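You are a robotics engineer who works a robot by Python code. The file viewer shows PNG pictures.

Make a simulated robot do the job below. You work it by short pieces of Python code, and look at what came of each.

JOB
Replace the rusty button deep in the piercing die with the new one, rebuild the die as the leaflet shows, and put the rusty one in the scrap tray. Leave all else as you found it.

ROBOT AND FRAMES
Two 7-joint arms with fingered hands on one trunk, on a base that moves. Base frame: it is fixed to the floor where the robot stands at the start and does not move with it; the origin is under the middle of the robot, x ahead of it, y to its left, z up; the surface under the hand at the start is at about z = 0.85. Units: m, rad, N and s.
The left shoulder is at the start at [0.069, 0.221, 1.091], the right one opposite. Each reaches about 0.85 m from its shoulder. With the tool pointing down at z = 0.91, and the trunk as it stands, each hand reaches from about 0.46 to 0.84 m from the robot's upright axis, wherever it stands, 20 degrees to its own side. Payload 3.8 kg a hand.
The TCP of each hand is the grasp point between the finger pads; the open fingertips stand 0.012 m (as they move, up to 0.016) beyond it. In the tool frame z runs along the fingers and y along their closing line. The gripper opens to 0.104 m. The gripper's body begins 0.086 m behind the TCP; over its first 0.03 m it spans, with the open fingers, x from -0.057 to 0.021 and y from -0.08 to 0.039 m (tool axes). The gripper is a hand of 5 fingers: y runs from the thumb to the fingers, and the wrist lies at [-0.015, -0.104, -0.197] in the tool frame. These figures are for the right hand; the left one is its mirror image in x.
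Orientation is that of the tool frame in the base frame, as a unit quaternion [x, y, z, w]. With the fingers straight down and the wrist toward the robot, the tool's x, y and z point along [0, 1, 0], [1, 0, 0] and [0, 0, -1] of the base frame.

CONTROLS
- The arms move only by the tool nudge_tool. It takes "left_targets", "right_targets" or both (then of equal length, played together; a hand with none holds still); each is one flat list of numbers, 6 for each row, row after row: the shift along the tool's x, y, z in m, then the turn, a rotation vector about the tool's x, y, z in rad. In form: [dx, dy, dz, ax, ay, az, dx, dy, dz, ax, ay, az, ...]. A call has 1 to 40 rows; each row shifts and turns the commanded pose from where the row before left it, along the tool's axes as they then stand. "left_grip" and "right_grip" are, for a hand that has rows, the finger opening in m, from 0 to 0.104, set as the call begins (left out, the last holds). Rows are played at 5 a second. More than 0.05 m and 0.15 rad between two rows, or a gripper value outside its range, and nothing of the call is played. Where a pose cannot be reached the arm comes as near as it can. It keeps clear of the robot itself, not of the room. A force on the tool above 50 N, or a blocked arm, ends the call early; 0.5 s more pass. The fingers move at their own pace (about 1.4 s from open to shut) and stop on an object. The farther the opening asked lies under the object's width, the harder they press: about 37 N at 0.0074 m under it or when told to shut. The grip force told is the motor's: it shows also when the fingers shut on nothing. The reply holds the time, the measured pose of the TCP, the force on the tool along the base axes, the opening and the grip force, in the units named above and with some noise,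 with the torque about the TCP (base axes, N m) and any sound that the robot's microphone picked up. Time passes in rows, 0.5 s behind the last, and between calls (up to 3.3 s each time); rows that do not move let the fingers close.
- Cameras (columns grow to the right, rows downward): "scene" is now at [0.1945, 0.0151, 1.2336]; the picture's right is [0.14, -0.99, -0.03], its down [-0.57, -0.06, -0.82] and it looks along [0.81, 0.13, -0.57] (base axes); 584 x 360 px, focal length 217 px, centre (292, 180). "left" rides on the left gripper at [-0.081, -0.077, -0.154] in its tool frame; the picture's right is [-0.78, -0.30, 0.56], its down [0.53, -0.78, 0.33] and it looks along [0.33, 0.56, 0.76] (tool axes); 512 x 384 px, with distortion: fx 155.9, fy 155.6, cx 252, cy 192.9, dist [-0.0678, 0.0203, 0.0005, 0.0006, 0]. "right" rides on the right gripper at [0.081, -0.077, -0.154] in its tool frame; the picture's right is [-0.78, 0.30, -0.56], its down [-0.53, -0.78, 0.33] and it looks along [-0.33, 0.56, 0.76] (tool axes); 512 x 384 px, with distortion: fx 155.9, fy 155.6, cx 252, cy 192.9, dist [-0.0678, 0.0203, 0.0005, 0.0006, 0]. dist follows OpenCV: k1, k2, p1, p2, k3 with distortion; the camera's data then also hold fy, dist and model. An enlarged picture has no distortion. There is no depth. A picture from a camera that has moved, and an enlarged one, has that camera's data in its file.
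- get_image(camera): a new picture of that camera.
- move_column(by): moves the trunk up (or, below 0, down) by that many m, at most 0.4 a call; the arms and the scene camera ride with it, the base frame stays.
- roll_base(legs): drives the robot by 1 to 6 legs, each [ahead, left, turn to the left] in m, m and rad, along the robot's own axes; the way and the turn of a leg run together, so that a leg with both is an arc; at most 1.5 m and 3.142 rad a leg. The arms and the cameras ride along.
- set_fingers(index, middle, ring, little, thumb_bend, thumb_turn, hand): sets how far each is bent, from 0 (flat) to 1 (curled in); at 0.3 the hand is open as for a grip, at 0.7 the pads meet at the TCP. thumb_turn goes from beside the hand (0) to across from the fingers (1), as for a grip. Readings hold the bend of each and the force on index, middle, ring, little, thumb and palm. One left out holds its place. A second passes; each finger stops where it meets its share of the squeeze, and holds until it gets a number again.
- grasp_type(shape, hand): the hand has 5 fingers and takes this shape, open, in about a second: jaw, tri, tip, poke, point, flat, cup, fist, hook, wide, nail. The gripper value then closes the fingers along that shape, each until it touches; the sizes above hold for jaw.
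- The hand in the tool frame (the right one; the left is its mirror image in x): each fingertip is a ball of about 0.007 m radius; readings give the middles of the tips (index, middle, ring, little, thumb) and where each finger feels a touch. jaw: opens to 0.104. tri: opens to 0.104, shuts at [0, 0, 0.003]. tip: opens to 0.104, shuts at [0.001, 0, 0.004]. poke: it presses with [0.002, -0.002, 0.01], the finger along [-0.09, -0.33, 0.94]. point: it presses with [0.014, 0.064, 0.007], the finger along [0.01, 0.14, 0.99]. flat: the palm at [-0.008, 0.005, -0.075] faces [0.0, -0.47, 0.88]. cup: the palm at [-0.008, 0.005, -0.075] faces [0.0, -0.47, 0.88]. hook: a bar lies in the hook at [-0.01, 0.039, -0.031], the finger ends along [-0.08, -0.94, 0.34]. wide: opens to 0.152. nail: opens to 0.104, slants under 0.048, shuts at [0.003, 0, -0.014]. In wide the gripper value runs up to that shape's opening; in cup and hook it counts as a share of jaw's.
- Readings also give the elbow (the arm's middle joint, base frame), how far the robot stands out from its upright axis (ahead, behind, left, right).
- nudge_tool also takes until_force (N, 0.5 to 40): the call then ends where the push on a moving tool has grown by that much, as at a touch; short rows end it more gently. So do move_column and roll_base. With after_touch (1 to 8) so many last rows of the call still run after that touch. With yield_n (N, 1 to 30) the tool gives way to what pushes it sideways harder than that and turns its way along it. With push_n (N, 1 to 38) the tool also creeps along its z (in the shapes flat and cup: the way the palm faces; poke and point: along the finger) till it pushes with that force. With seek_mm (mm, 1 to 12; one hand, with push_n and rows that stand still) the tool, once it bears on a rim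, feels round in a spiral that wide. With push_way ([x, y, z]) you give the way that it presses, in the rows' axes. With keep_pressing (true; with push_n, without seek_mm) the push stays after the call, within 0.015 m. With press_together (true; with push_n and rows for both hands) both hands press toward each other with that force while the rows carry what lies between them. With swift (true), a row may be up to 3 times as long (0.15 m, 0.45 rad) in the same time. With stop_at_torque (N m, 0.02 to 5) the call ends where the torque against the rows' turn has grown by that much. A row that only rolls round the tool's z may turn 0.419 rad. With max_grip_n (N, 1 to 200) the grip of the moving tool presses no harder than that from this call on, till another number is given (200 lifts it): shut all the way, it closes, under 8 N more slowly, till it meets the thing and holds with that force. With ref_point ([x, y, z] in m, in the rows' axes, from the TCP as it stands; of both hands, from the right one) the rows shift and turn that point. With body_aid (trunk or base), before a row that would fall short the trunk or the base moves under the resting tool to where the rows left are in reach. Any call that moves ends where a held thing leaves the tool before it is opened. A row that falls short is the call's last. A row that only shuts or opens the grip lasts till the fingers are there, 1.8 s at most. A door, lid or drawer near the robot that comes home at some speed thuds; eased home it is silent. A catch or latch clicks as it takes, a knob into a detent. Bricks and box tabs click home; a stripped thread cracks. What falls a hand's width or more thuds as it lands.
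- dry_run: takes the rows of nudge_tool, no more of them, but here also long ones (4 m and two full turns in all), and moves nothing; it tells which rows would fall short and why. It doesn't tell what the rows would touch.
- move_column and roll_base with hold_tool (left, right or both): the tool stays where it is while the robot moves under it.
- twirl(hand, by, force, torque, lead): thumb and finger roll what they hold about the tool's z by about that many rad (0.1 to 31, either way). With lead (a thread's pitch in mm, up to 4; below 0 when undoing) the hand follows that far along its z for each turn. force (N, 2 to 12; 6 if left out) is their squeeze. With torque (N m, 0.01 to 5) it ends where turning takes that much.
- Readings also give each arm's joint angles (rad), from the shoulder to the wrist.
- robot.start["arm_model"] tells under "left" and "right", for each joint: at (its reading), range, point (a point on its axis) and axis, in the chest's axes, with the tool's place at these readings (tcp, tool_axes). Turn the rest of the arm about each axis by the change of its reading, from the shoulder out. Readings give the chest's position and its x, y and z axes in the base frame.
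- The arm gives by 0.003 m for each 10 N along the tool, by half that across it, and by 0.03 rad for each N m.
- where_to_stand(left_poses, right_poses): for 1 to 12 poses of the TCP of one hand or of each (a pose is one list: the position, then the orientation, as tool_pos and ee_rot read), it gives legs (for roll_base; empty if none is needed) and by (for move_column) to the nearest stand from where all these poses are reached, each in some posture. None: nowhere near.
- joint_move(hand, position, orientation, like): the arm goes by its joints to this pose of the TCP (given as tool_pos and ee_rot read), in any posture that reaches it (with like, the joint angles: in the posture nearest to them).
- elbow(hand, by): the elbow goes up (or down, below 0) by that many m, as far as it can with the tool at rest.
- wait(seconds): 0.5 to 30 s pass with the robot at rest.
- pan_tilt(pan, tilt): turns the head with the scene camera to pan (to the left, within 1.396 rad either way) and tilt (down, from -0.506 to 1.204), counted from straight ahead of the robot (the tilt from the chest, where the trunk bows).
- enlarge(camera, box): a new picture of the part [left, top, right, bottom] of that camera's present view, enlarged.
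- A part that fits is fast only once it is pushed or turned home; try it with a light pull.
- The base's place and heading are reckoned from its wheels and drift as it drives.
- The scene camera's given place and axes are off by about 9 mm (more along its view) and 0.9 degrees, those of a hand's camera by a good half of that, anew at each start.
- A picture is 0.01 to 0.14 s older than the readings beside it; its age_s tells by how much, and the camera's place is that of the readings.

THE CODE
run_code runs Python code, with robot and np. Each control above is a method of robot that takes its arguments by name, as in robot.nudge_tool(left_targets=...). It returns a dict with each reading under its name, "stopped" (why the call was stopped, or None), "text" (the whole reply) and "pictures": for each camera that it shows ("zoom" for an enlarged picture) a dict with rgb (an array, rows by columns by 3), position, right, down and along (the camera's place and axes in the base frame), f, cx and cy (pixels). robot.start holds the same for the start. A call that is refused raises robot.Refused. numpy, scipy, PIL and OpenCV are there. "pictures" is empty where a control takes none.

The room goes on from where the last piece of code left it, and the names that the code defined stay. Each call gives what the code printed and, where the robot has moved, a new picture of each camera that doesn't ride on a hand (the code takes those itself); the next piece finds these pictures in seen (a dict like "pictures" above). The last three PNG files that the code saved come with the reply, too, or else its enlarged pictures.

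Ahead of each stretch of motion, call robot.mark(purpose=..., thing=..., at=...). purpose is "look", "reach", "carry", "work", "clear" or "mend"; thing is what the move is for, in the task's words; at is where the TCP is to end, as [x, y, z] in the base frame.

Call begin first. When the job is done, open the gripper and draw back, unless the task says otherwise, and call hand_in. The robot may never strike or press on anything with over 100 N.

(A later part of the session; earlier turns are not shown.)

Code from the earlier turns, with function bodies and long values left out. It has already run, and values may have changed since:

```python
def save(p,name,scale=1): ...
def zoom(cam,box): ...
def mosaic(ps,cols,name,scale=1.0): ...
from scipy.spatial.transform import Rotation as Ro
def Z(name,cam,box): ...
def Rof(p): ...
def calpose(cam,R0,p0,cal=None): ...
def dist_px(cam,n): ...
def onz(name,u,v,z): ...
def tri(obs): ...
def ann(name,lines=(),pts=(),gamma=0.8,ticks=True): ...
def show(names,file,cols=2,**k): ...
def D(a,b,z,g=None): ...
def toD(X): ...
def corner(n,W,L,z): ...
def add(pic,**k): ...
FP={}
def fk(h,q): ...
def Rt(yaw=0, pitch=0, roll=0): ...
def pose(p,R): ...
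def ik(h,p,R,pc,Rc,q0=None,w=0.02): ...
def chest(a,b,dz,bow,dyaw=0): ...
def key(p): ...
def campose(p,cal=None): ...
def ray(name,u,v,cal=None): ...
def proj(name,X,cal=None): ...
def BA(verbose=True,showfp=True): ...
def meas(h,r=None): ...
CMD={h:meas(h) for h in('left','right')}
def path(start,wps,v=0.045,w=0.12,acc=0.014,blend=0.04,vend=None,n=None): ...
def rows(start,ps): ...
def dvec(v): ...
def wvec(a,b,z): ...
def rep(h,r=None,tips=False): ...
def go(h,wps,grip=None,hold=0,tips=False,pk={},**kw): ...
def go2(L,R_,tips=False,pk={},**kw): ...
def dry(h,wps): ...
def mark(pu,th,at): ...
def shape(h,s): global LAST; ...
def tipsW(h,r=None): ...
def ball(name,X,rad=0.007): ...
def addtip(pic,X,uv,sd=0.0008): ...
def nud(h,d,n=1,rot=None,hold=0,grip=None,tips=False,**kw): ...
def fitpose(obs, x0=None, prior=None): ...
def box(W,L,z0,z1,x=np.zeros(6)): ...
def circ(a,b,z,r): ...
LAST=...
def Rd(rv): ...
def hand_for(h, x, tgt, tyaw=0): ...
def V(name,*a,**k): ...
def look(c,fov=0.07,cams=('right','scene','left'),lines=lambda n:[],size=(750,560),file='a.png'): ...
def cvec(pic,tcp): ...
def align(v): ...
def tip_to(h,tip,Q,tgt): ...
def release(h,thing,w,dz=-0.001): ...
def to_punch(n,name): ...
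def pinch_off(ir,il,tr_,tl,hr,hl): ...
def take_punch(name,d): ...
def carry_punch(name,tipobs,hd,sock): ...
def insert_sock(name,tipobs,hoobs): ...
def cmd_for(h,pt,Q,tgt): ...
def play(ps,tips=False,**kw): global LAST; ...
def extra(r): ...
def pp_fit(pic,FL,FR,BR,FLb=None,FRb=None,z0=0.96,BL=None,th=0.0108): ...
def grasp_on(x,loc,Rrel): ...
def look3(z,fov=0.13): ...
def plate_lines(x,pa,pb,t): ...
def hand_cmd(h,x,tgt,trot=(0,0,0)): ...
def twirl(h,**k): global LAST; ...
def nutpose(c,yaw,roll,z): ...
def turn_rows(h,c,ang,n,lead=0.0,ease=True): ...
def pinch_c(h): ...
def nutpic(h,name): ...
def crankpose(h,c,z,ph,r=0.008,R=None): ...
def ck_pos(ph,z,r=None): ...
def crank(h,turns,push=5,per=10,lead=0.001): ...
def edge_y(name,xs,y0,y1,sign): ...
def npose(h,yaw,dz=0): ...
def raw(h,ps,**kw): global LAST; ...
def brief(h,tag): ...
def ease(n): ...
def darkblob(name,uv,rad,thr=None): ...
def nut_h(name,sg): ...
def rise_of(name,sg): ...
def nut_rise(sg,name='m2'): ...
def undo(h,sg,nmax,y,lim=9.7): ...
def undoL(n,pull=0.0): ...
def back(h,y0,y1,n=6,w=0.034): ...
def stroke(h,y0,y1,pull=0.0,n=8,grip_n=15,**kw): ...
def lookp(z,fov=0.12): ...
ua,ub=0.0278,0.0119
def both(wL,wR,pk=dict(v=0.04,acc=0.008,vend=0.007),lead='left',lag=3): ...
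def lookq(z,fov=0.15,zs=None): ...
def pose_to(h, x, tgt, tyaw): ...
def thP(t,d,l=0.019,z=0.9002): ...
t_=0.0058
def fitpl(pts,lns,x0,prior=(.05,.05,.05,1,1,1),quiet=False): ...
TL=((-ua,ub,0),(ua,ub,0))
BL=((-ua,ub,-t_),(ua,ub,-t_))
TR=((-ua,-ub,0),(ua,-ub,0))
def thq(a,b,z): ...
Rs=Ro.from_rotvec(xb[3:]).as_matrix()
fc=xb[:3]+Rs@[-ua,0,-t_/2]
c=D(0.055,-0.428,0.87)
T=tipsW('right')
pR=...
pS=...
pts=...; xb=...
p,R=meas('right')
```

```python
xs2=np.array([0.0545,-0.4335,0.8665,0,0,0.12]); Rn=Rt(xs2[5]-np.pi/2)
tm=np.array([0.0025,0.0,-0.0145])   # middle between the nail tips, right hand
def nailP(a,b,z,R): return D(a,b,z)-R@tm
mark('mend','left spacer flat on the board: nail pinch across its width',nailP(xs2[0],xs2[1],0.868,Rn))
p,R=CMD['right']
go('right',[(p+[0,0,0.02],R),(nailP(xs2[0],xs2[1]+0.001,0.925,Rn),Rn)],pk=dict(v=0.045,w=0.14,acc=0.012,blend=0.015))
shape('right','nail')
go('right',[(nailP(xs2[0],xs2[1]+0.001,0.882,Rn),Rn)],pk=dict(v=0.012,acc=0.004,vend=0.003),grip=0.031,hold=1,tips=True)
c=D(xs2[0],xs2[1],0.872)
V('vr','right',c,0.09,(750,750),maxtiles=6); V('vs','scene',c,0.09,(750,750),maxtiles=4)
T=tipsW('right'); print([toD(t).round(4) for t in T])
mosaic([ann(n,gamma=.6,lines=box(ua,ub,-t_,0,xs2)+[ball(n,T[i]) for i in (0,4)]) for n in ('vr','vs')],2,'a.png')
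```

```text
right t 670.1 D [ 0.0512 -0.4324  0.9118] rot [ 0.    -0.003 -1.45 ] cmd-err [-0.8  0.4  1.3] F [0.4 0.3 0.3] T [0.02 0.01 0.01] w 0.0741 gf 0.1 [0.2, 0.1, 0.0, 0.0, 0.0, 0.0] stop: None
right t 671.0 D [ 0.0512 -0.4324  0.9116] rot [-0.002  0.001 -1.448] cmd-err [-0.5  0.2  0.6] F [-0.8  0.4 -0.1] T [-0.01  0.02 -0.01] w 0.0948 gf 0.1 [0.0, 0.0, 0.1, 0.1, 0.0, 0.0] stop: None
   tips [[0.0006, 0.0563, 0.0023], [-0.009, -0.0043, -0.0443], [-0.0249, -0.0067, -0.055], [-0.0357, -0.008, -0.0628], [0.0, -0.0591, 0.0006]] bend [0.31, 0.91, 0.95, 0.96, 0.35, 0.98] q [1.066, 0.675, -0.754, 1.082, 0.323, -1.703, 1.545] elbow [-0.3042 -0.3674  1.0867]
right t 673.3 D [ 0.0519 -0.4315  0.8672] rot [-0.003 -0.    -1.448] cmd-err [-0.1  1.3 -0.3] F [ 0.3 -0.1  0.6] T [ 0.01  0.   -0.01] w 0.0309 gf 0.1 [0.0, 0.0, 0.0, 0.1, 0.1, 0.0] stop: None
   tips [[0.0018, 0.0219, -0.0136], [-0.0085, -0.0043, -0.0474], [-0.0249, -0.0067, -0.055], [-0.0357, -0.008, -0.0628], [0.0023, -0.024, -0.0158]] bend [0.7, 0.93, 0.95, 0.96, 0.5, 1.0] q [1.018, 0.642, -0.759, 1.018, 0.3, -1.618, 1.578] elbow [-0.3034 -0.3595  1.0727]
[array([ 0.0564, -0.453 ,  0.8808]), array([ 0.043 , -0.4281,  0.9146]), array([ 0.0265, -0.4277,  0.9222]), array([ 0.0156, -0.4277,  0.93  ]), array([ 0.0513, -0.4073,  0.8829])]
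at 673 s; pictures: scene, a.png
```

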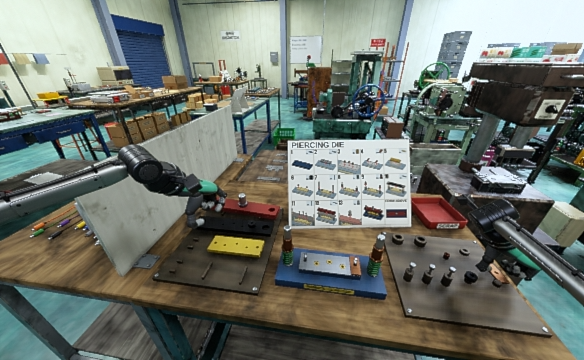

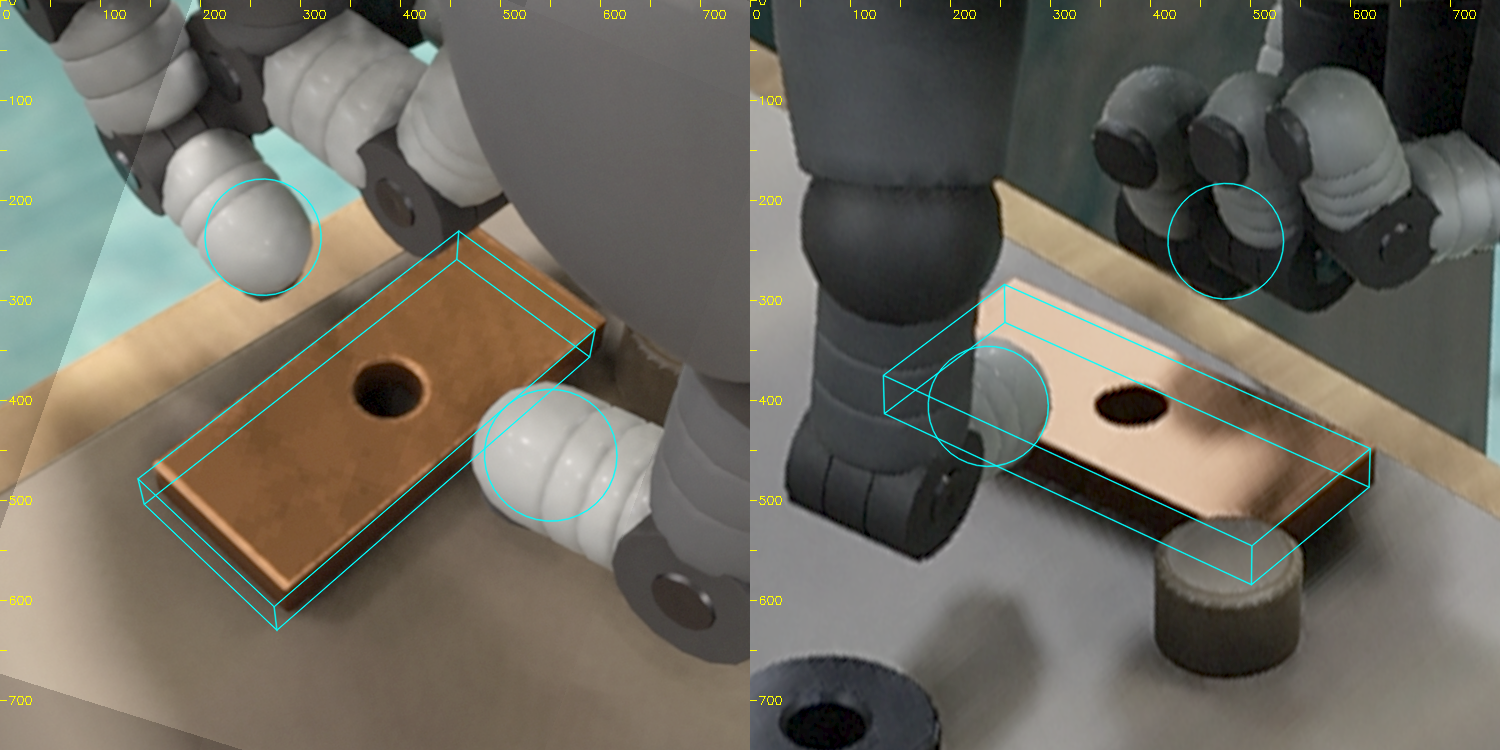

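```python
hR=toD(onz('vr',388,390,0.8665)); hS=toD(onz('vs',382,404,0.8665)); print(hR,hS)
print('edge R',[toD(onz('vr',*uv,0.8607)).round(4) for uv in [(0,495),(200,372),(400,255)]],'edge S',[toD(onz('vs',*uv,0.8607)).round(4) for uv in [(255,240),(750,518)]])
print('side R',[toD(onz('vr',*uv,0.8665)).round(4) for uv in [(152,463),(470,222),(286,590),(606,322)]])
```

```text
[ 0.0522 -0.4339  0.8665] [ 0.055  -0.4352  0.8665]
edge R [array([ 0.0967, -0.454 ,  0.8607]), array([ 0.067 , -0.4544,  0.8607]), array([ 0.034 , -0.4541,  0.8607])] edge S [array([ 0.096 , -0.4545,  0.8607]), array([ 0.013 , -0.4551,  0.8607])]
side R [array([ 0.081 , -0.4428,  0.8665]), array([ 0.0261, -0.449 ,  0.8665]), array([ 0.0784, -0.4192,  0.8665]), array([ 0.0235, -0.4251,  0.8665])]
at 673 s; pictures: none, as the robot has not moved
```

```python
nud('right',(-0.0012,-0.0021,-0.008),3,rot=(-0.025,0,0),tips=True)
c=D(0.0522,-0.4339,0.868)
V('vr','right',c,0.07,(750,750),maxtiles=6); V('vs','scene',c,0.07,(750,750),maxtiles=4)
T=tipsW('right'); print([toD(T[i]).round(4) for i in (0,4)])
mosaic([ann(n,gamma=.6) for n in ('vr','vs')],2,'a.png')
```

```text
right t 674.4 D [ 0.0506 -0.4354  0.8604] rot [-0.02  -0.02  -1.448] cmd-err [-0.1 -1.   1. ] F [ 0.2  0.2 -1.5] T [ 0.01 -0.03  0.03] w 0.0315 gf 0.0 [0.0, 0.1, 0.1, 0.0, 0.0, 0.0] stop: None
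   tips [[0.0023, 0.0232, -0.0144], [-0.0085, -0.0043, -0.0474], [-0.0249, -0.0067, -0.055], [-0.0357, -0.008, -0.0628], [0.001, -0.0232, -0.0146]] bend [0.7, 0.93, 0.95, 0.96, 0.5, 1.0] q [1.016, 0.648, -0.805, 1.009, 0.304, -1.597, 1.607] elbow [-0.3057 -0.3599  1.0727]
[array([ 0.0557, -0.4578,  0.8754]), array([ 0.0488, -0.4119,  0.8744])]
at 674 s; pictures: scene, a.png
```

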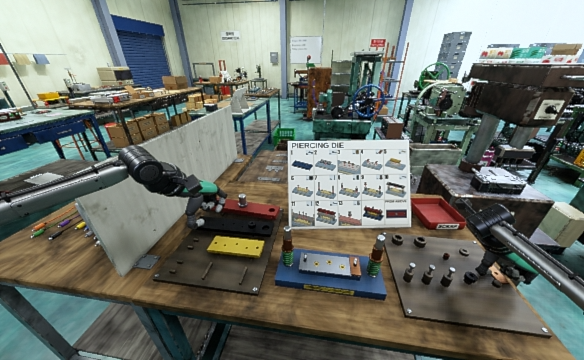

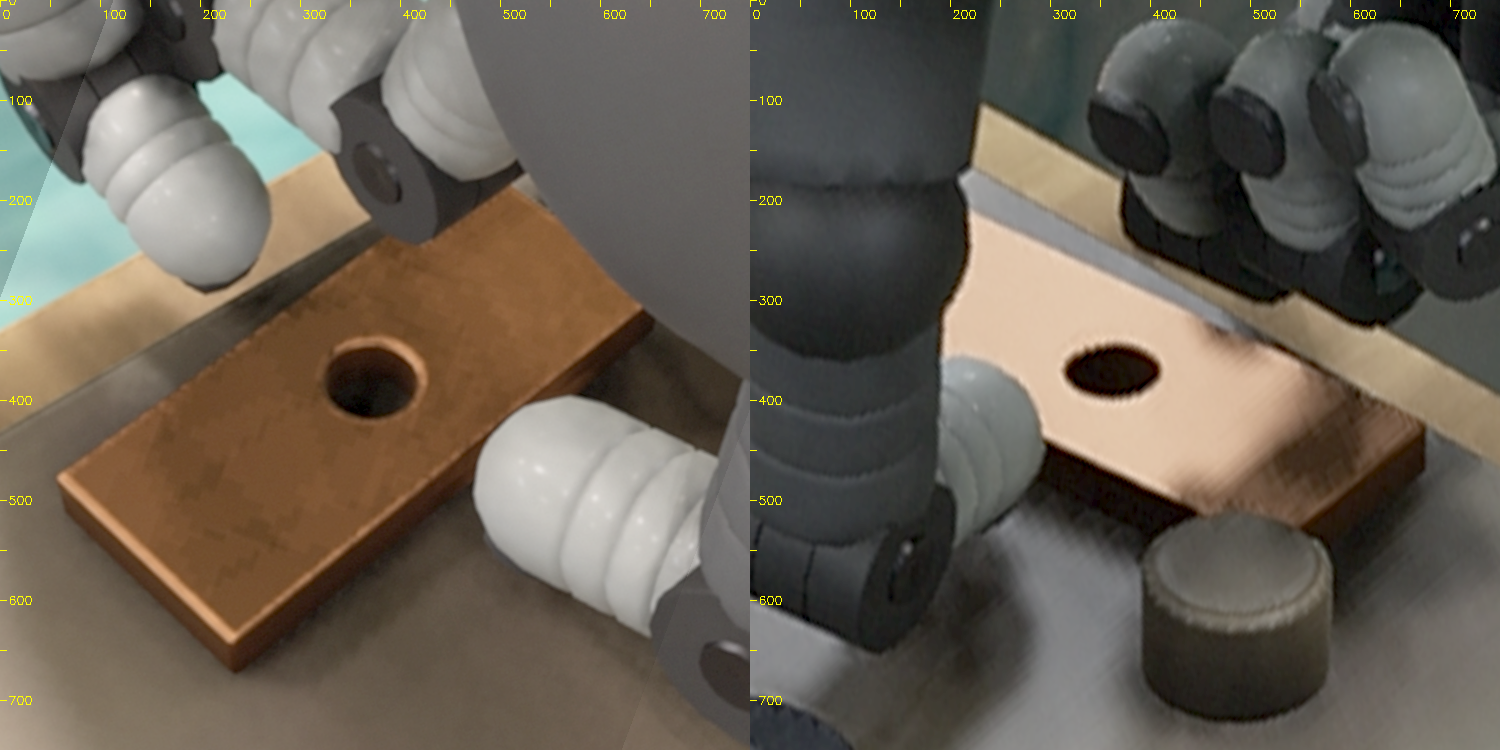

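```python
p,R=CMD['right']; R2=Rd((0.012,0.01,0))@R
ps=[(p+wvec(0,0.002,-0.002),R2),(p+wvec(0,0.003,-0.004),R2)]; ps+=[ps[-1]]*5
play({'right':ps},push_n=3,tips=True)
V('vr','right',c,0.07,(750,750),maxtiles=6); V('vs','scene',c,0.07,(750,750),maxtiles=4)
T=tipsW('right'); print([toD(T[i]).round(4) for i in (0,4)])
mosaic([ann(n,gamma=.6) for n in ('vr','vs')],2,'a.png')
```

```text
right t 676.0 D [ 0.0509 -0.4315  0.8543] rot [-0.02  -0.009 -1.45 ] cmd-err [ 0.1  0.3 -1.4] F [-0.3 -1.1  2.7] T [ 0.02 -0.02  0.02] w 0.0314 gf 0.2 [1.0, 0.0, 0.1, 0.0, 2.0, 0.0] stop: None
   tips [[0.0023, 0.0232, -0.0144], [-0.0085, -0.0043, -0.0474], [-0.0249, -0.0067, -0.055], [-0.0357, -0.008, -0.0628], [0.0023, -0.0237, -0.0149]] bend [0.7, 0.93, 0.95, 0.96, 0.5, 1.0] q [1.019, 0.634, -0.803, 0.986, 0.305, -1.592, 1.6] elbow [-0.3    -0.3538  1.074 ]
   > left_mean force: [0.19, 0.13, 0.03]
   > right_mean force: [-0.53, -0.44, 3.6]
   > right_touch: [[0.0058, 0.0188, -0.0063], -, -, -, [0.0012, -0.0235, -0.0069]]
[array([ 0.056 , -0.454 ,  0.8691]), array([ 0.0504, -0.4074,  0.8687])]
at 676 s; pictures: scene, a.png
```

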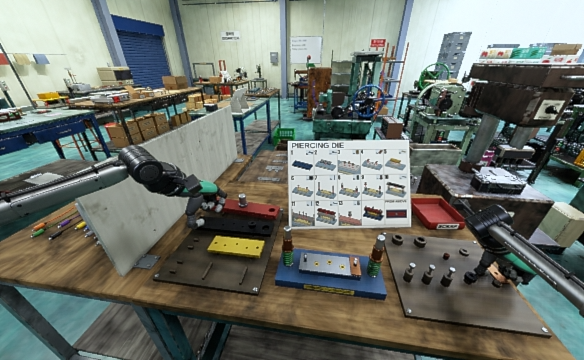

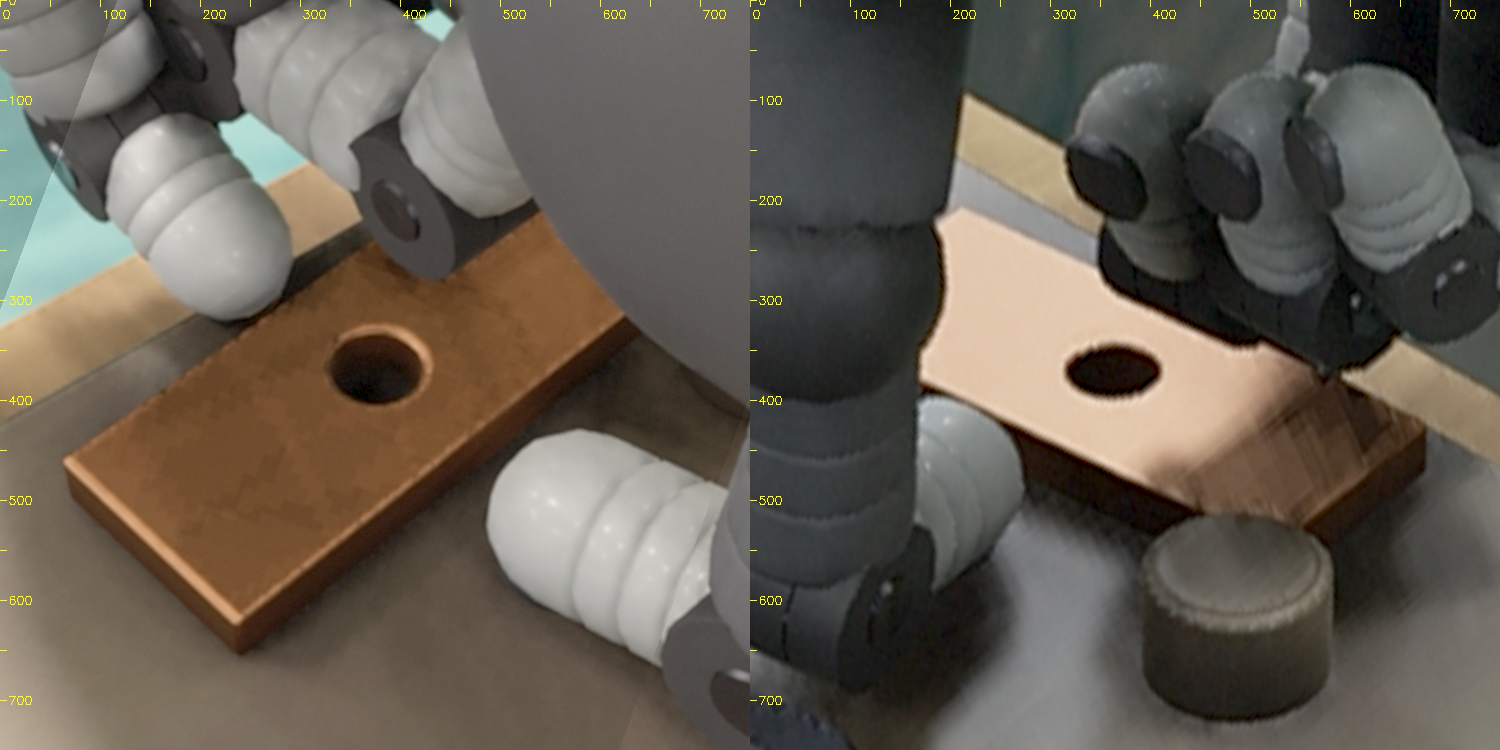

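```python
p,R=meas('right'); CMD['right']=(p,R)
play({'right':[(p,R)]*6},right_grip=0.0,max_grip_n=5,push_n=3,tips=True)
ff=LAST['right_finger forces']
if 0.017<LAST['right_width']<0.024 and min(ff[0],ff[4])>2.5:
    CMD['right']=meas('right'); p,R=CMD['right']
    mark('carry','left spacer to the left stud',D(0,0.064,0.89))
    play({'right':[(p+wvec(0.0005*k,0.0005*k,z),R) for k,z in enumerate((0.004,0.011,0.018,0.023,0.024))]},tips=True)
T=tipsW('right'); m=toD((T[0]+T[4])/2); print(m)
V('vr','right',D(*m),0.08,(750,750),maxtiles=6); V('vs','scene',D(*m),0.08,(750,750),maxtiles=4)
mosaic([ann(n,gamma=.6) for n in ('vr','vs')],2,'a.png')
```

```text
right t 677.8 D [ 0.0512 -0.4314  0.8542] rot [-0.019 -0.011 -1.446] cmd-err [ 0.3  0.1 -0.1] F [ 1.2 -1.6  4.7] T [-0.02  0.   -0.02] w 0.0196 gf 4.9 [8.7, 0.0, 0.0, 0.0, 6.1, 0.0] stop: None
   tips [[0.0034, 0.017, -0.0142], [-0.0084, -0.0041, -0.055], [-0.0254, -0.0071, -0.0623], [-0.0353, -0.0063, -0.0678], [0.0019, -0.0175, -0.0151]] bend [0.72, 0.98, 1.0, 1.0, 0.5, 1.0] q [1.018, 0.635, -0.803, 0.99, 0.304, -1.592, 1.602] elbow [-0.3    -0.3538  1.074 ]
   > left_mean force: [0.01, 0.09, -0.02]
   > right_mean force: [-0.05, -0.14, 3.32]
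   > right_touch: [[0.0022, 0.0122, -0.0087], -, -, -, [0.0, -0.012, -0.0094]]
right t 679.1 D [ 0.052  -0.4305  0.8774] rot [-0.02  -0.005 -1.448] cmd-err [-1.1 -1.1 -0.8] F [-0.8  0.1 -1. ] T [-0.02 -0.02 -0.01] w 0.0188 gf 4.9 [4.6, 0.0, 0.0, 0.0, 4.9, 0.0] stop: None
   tips [[0.0028, 0.0171, -0.0128], [-0.0083, -0.0031, -0.057], [-0.0244, -0.0048, -0.0645], [-0.0356, -0.0054, -0.07], [0.0028, -0.0187, -0.0149]] bend [0.72, 0.99, 1.0, 1.0, 0.5, 1.0] q [1.042, 0.644, -0.791, 1.021, 0.307, -1.641, 1.581] elbow [-0.3011 -0.3577  1.0795]
   > right_touch: [[-0.0008, 0.0121, -0.0083], -, -, -, [-0.0002, -0.0128, -0.0082]]
[ 0.0548 -0.4291  0.8912]
at 679 s; pictures: scene, a.png
```

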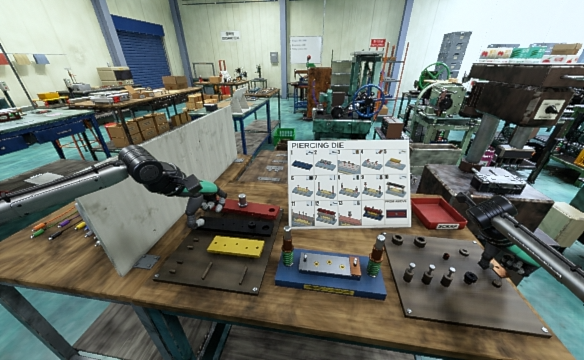

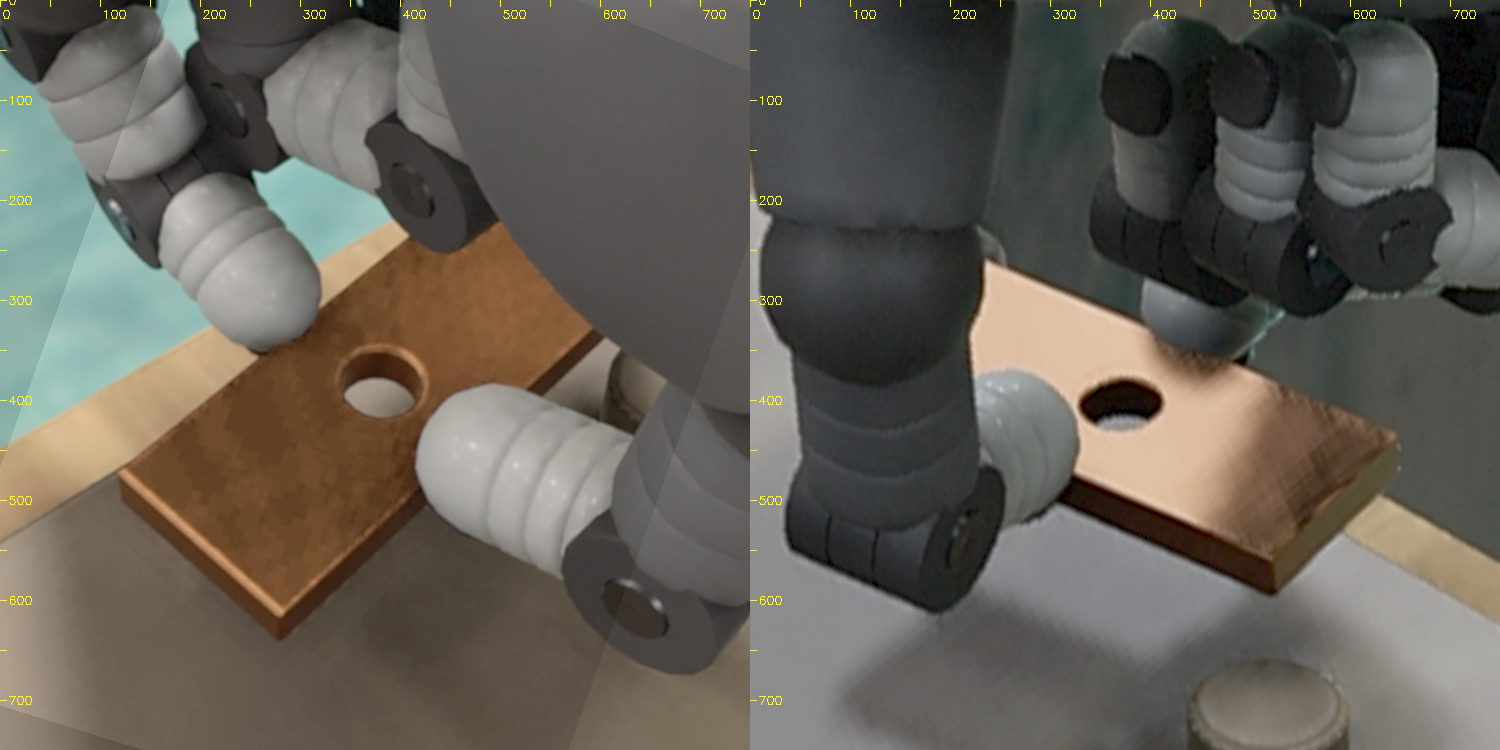

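```python
pR=[('vr',(ua,-ub,0),119,472),('vr',(ua,-ub,-t_),122,499),('vr',(ua,ub,0),280,617),('vr',(ua,ub,-t_),278,642),('vr',(0,0,0),381,382)]
pS=[('vs',(-ua,ub,0),525,563),('vs',(-ua,ub,-t_),524,597),('vs',(-ua,-ub,0),648,435),('vs',(0,0,0),371,404)]
SLn=[('vr',*TL,595,328),('vr',*TR,495,222),('vr',*BL,600,345),('vs',*TR,240,260),('vs',*TL,322,474)]
x1,_=fitpl(pR,SLn[:3],[0.053,-0.43,0.888,0,0,0.12],prior=(.003,.003,.003,1,1,1))
x2,_=fitpl(pR+pS,SLn,[0.053,-0.43,0.888,0,0,0.12])
p,R=meas('right')
for x in (x1,x2):
    Rs=Ro.from_rotvec(x[3:]).as_matrix(); print('hole in tool',R.T@(D(*x[:3])-p),'normal in tool',R.T@wvec(*Rs[:,2]))
```

```text
pose [ 0.052  -0.4318  0.883  -0.0085 -0.0683  0.1453] res [  1.5   0.1   2.1   5.1  -2.   -9.4  -0.5  -4.2  -1.3  11.4   7.7 -20.6  10.8]
pose [ 0.0538 -0.4285  0.8886 -0.0319 -0.0393  0.1402] res [ -2.5   1.4  -1.2   5.9  -0.6   0.9   1.2   5.    5.1   7.2  -0.9  -4.4  -1.1   4.2   6.8   9.1   6.2  -2.8  11.5 -27.5  14.2  -6.6 -10.3]
hole in tool [-0.0002  0.0014 -0.0056] normal in tool [-0.0784  0.0032 -0.9969]
hole in tool [ 0.0019 -0.0016 -0.0113] normal in tool [-0.0483 -0.0189 -0.9987]
at 679 s; pictures: none, as the robot has not moved
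```

```python
hT=np.array([0.002,-0.001,-0.0112]); RT=Rd(tuple(0.02*np.array([np.cos(0.55),np.sin(0.55),0])))@Rt(0.55)
pT=D(0,0.064,0.931)-RT@hT
wps=[(D(0.07,-0.39,0.915),Rt(-1.25)),(D(0.105,-0.25,0.935),Rt(-0.65)),(D(0.11,-0.09,0.945),Rt(0.05)),(D(0.025,0.04,0.935),Rt(0.5)),(pT,RT)]
pk=dict(v=0.028,w=0.1,acc=0.005,vend=0.003,blend=0.04)
t=robot.dry_run(right_targets=rows(CMD['right'],path(CMD['right'],wps,**pk)))['text']; print(t.split('\n')[0],toD(pT),dvec(RT@[0,0,-1]))
if 'every row is in reach' in t:
    mark('carry','left spacer to the left stud',pT)
    go('right',wps,pk=pk,tips=True)
    c=D(0,0.064,0.915)
    L=[circ(0,0.064,0.918,0.0038),circ(0,0.064,0.8905,0.0038)]
    for n,k in (('vr','right'),('vs','scene'),('vl','left')): V(n,k,c,0.04,(600,800),maxtiles=4)
    mosaic([ann(n,gamma=.55,lines=L) for n in ('vr','vs','vl')],3,'a.png')
```

```text
every row is in reach [0.0018 0.063  0.9198] [ 0.0105 -0.017   0.9998]
right t 686.4 D [0.005  0.0634 0.9213] rot [0.023 0.014 0.544] cmd-err [3.2 0.4 1.5] F [ 0.9 -0.6 -0.9] T [-0.01  0.01  0.02] w 0.0188 gf 5.0 [4.9, 0.0, 0.0, 0.0, 5.1, 0.1] stop: None
   tips [[0.0029, 0.0148, -0.0136], [-0.0083, -0.0031, -0.057], [-0.0244, -0.0048, -0.0645], [-0.0356, -0.0054, -0.07], [0.0026, -0.0191, -0.0139]] bend [0.73, 0.99, 1.0, 1.0, 0.5, 1.0] q [1.052, 0.307, -1.037, 1.534, 0.709, -1.236, 0.466] elbow [-0.2693 -0.2643  1.0532]
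   > right_touch: [[-0.0012, 0.0112, -0.0096], -, -, -, [-0.0013, -0.0134, -0.0069]]
at 686 s; pictures: scene, a.png
```

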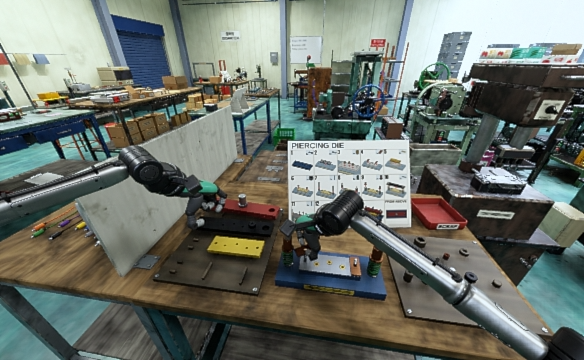

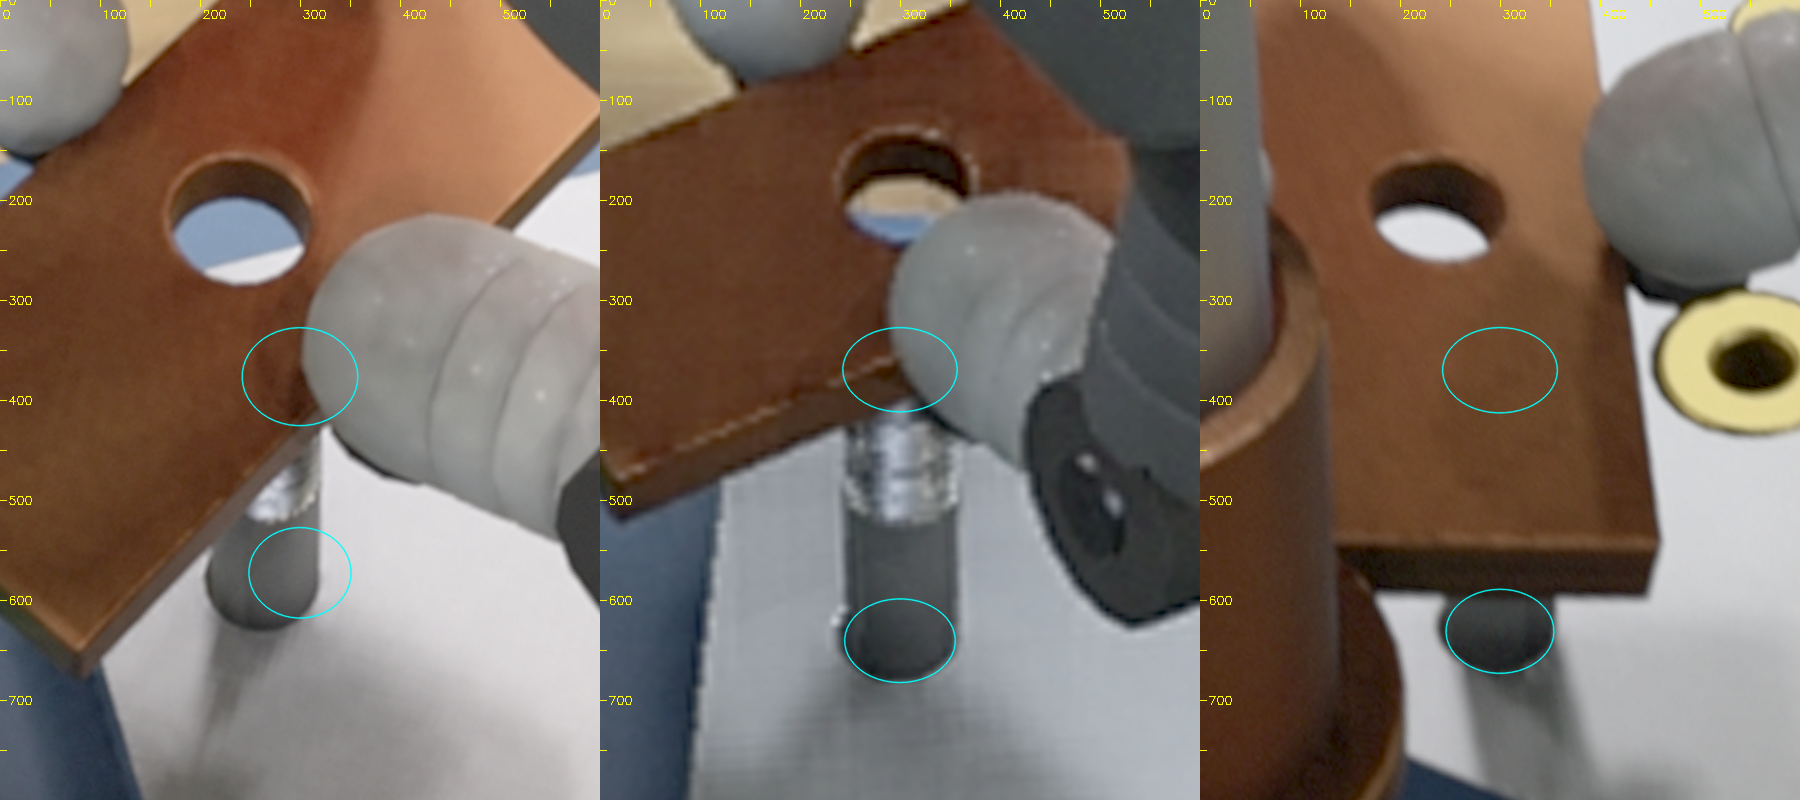

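```python
X,e=tri([('vr',271,214),('vs',303,188),('vl',238,210)]); print(toD(X),e); X2,e=tri([('vs',303,188),('vl',238,210)]); print(toD(X2),e)
h=toD((X+X2)/2); d=np.array([0,0.064,0.9262])-h; print(d)
nud('right',tuple(d),3)
for n,k in (('vr','right'),('vs','scene'),('vl','left')): V(n,k,c,0.04,(600,800),maxtiles=4)
mosaic([ann(n,gamma=.55,lines=L) for n in ('vr','vs','vl')],3,'a.png')
```

```text
[0.0043 0.0643 0.9311] [0.0004 0.0002 0.0003]
[0.0044 0.064  0.931 ] [0.0001 0.0001]
[-0.0044 -0.0002 -0.0048]
right t 687.4 D [-0.0014  0.0641  0.9161] rot [0.023 0.014 0.544] cmd-err [0.1 1.2 0.6] F [-0.7 -0.  -1.2] T [-0.   -0.02  0.01] w 0.0188 gf 4.6 [4.8, 0.0, 0.1, 0.0, 5.1, 0.0] stop: None
   > right_touch: [[-0.0002, 0.0109, -0.0078], -, -, -, [-0.0014, -0.0129, -0.0066]]
at 687 s; pictures: scene, a.png
```

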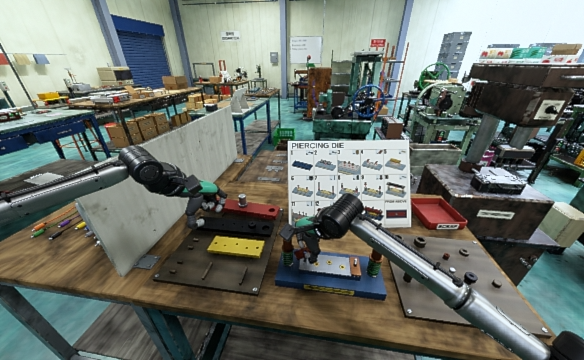

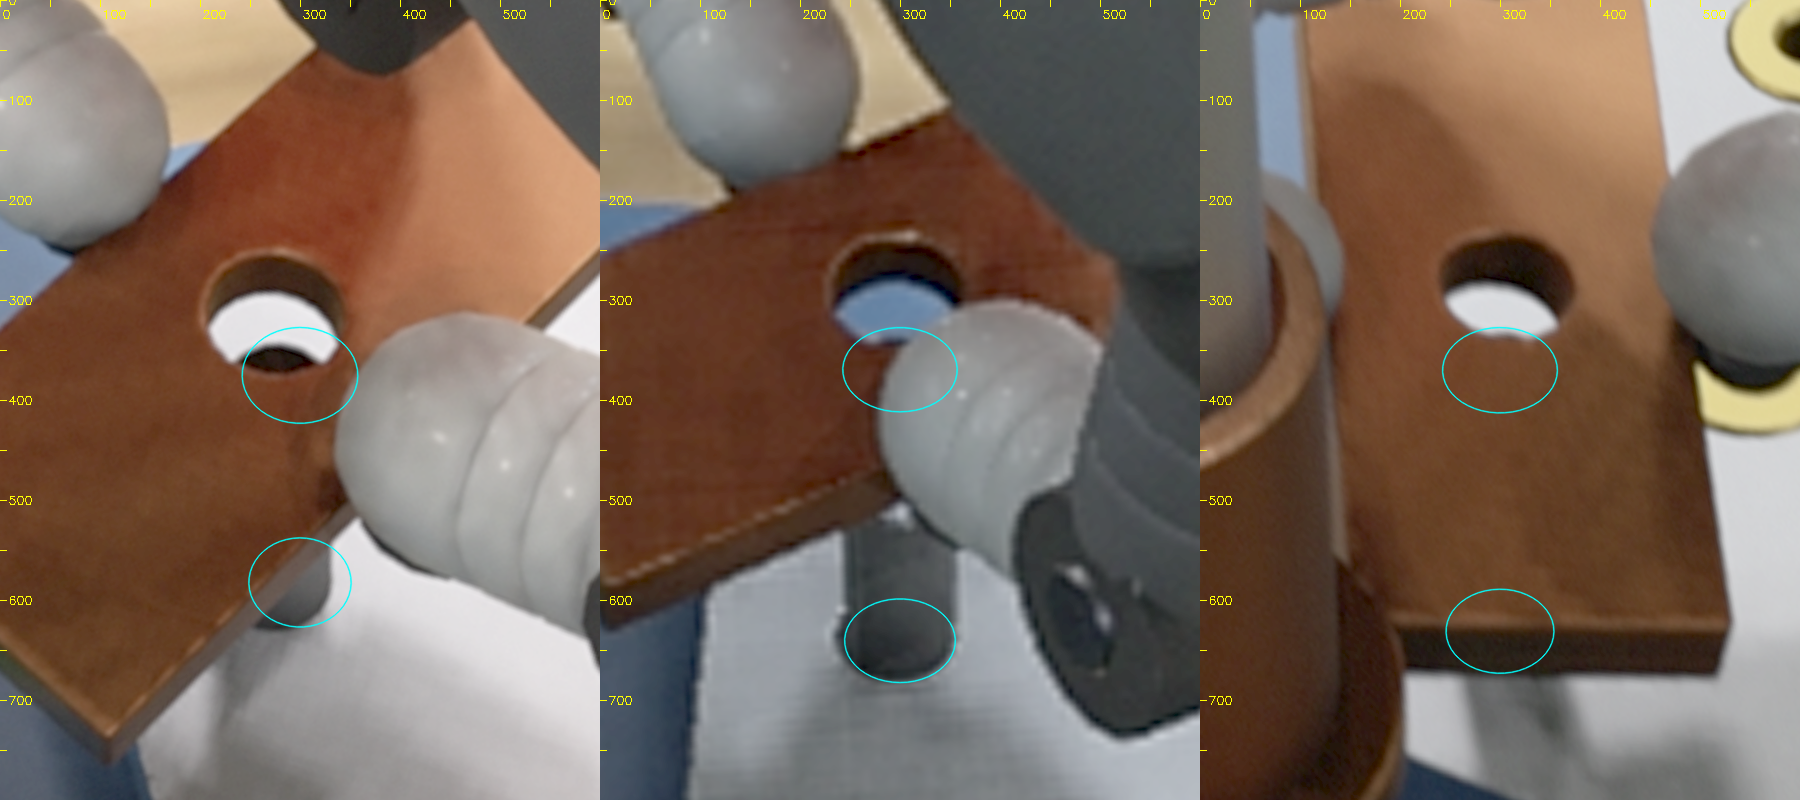

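```python
p,R=CMD['right']
zs=[-0.0012,-0.0027,-0.0042,-0.006,-0.008,-0.011,-0.015,-0.019,-0.023,-0.026,-0.028,-0.030,-0.0315,-0.033]
mark('carry','left spacer down the left stud',p+[0,0,-0.03])
play({'right':[(p+wvec(0.0002,-0.0005,z),R) for z in zs]},until_force=3.0,tips=True)
look(D(0,0.064,0.902),0.09)
```

```text
right t 689.5 D [-0.0012  0.0624  0.9029] rot [0.023 0.014 0.544] cmd-err [ 0.1 -0.5 20.2] F [-1.2 -0.7 -0.4] T [-0.01 -0.03  0.  ] w 0.0179 gf 4.8 [4.1, 0.1, 0.0, 0.0, 5.0, 0.0] stop: stopped in row 8 (right hand): the force on the tool changed by as much as was asked; the commanded pose now lies on the row's line, as far along as the tool got
   tips [[0.0027, 0.0157, -0.0126], [-0.0083, -0.0031, -0.057], [-0.0244, -0.0048, -0.0645], [-0.0356, -0.0054, -0.07], [0.0026, -0.0191, -0.0139]] bend [0.72, 0.99, 1.0, 1.0, 0.5, 1.0] q [1.019, 0.316, -1.049, 1.539, 0.684, -1.21, 0.473] elbow [-0.2763 -0.2619  1.0443]
   > right_touch: [[0.0003, 0.0112, -0.0076], -, -, -, [0.0002, -0.0123, -0.0078]]
at 690 s; pictures: scene, a.png
```

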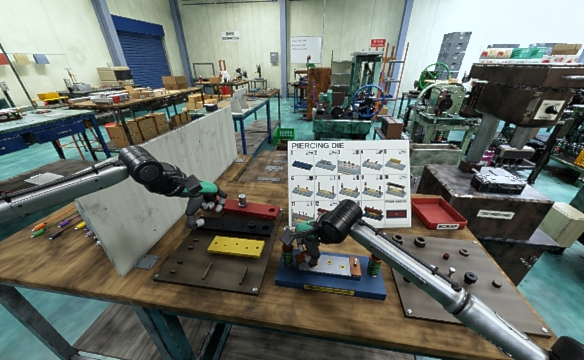

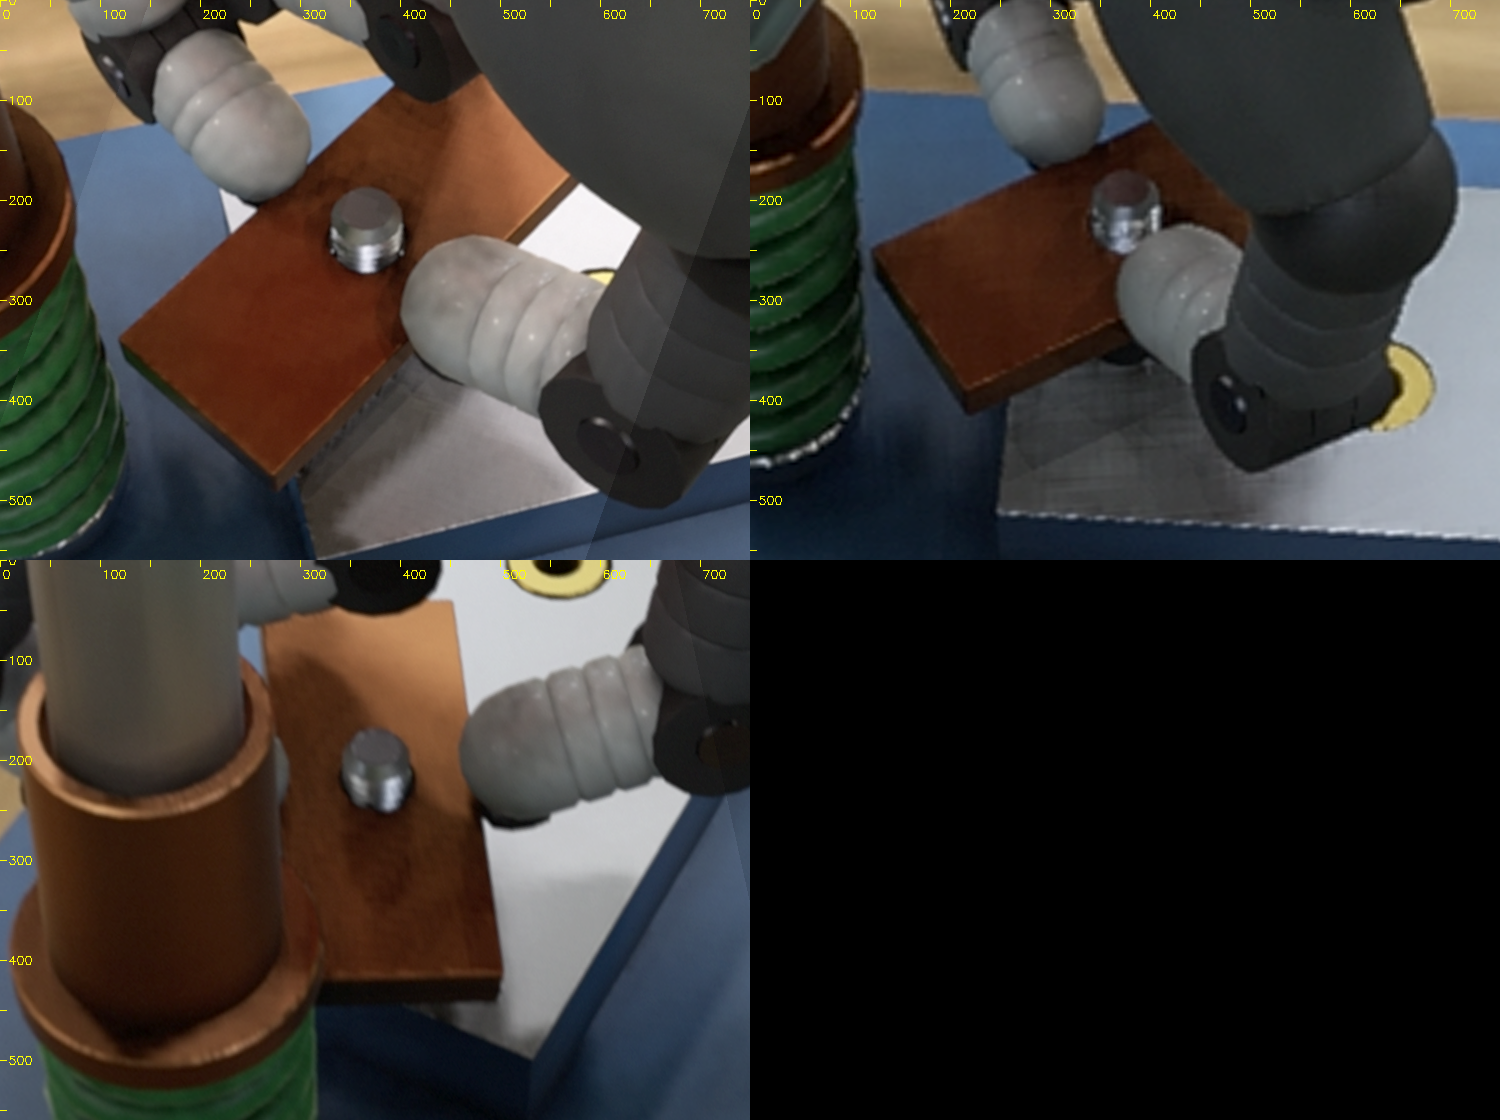

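```python
p,R=CMD['right']
zs=[-0.0015,-0.004,-0.007,-0.010,-0.013,-0.015,-0.0165,-0.018,-0.0195]
play({'right':[(p+wvec(0.0,0.0,z),R) for z in zs]},until_force=3.0,tips=True)
look(D(0,0.064,0.902),0.09)
```

```text
right t 691.9 D [-0.0004  0.0632  0.8863] rot [0.023 0.014 0.544] cmd-err [0.8 0.8 2.9] F [ 1.1  0.2 -0.6] T [-0.03  0.   -0.01] w 0.0184 gf 4.9 [4.3, 0.1, 0.1, 0.0, 4.6, 0.1] stop: stopped in row 9 (right hand): the force on the tool changed by as much as was asked; the commanded pose now lies on the row's line, as far along as the tool got
   tips [[0.0031, 0.0173, -0.0132], [-0.0083, -0.0031, -0.057], [-0.0244, -0.0048, -0.0645], [-0.0356, -0.0054, -0.07], [0.0032, -0.0177, -0.0149]] bend [0.72, 0.99, 1.0, 1.0, 0.5, 1.0] q [0.997, 0.314, -1.058, 1.522, 0.667, -1.18, 0.469] elbow [-0.2803 -0.2618  1.0386]
   > right_touch: [[0.0003, 0.0114, -0.0077], -, -, -, [0.0012, -0.0118, -0.0078]]
at 692 s; pictures: scene, a.png
```

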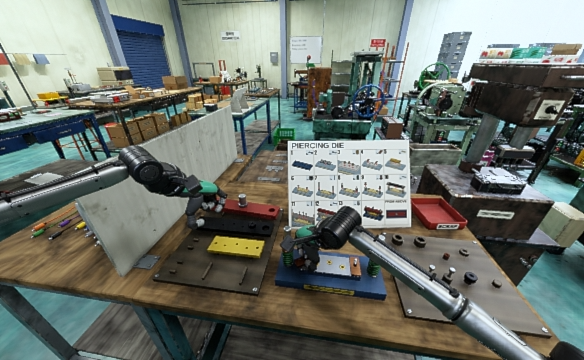

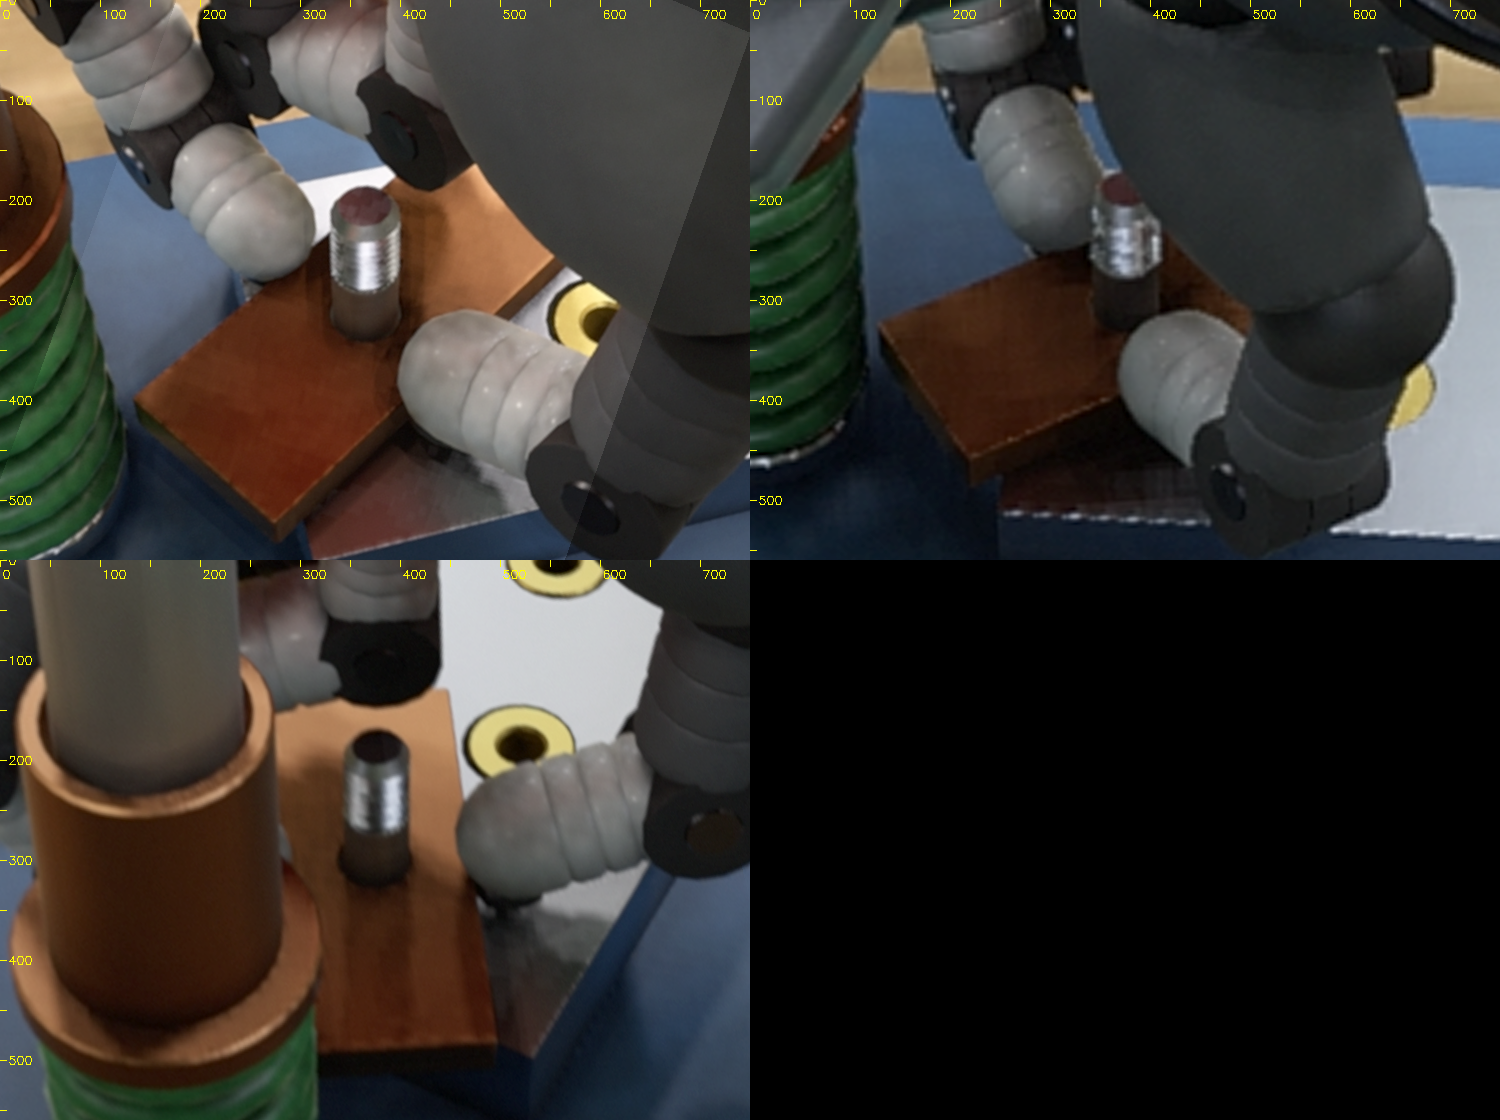

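```python
CMD['right']=meas('right'); p,R=CMD['right']; th=np.array([0.001,-0.0295,-0.015])
def thP(t,d,l=0.019,z=0.9002): return D(l*np.cos(t)-d*np.sin(t),0.064-(l*np.sin(t)+d*np.cos(t)),z)-R@th
wps=[(thP(1.0,0.023,0.012,0.9008),R)]+[(thP(t,0.0185),R) for t in (1.0,0.8,0.6,0.4,0.2,0.04)]
st0=(p+wvec(0.0005,-0.001,0),R)
ps=[(p,R),(p,R),st0]+path(st0,wps,v=0.006,acc=0.003,vend=0.002,blend=0.003)
mark('work','turn the left spacer square on its stud',wps[-1][0])
play({'right':ps},right_grip=0.044,until_force=5,tips=True)
xx=np.array([0,0.064,0.8965,0,0,0.0])
look(D(0,0.064,0.8965),0.10,lines=lambda n:box(ua,ub,-0.006,0,xx))
T=tipsW('right'); print(toD(T[0]),toD(T[4]))
```

```text
right t 696.1 D [0.0433 0.0592 0.8856] rot [0.023 0.014 0.544] cmd-err [-0.4 -0.2  0.6] F [-1.1 -0.6 -0.7] T [-0.04 -0.01 -0.02] w 0.0439 gf 0.0 [0.1, 0.0, 0.1, 0.0, 0.0, 0.1] stop: None
   tips [[0.0019, 0.0295, -0.0144], [-0.0093, -0.0048, -0.0479], [-0.0243, -0.0073, -0.0548], [-0.0371, -0.0081, -0.0621], [0.0009, -0.0306, -0.0147]] bend [0.62, 0.93, 0.95, 0.96, 0.4, 1.0] q [1.059, 0.236, -1.033, 1.302, 0.724, -1.11, 0.347] elbow [-0.2681 -0.2427  1.0496]
[0.0678 0.0759 0.8998] [0.0169 0.0439 0.9005]
at 696 s; pictures: scene, a.png
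```

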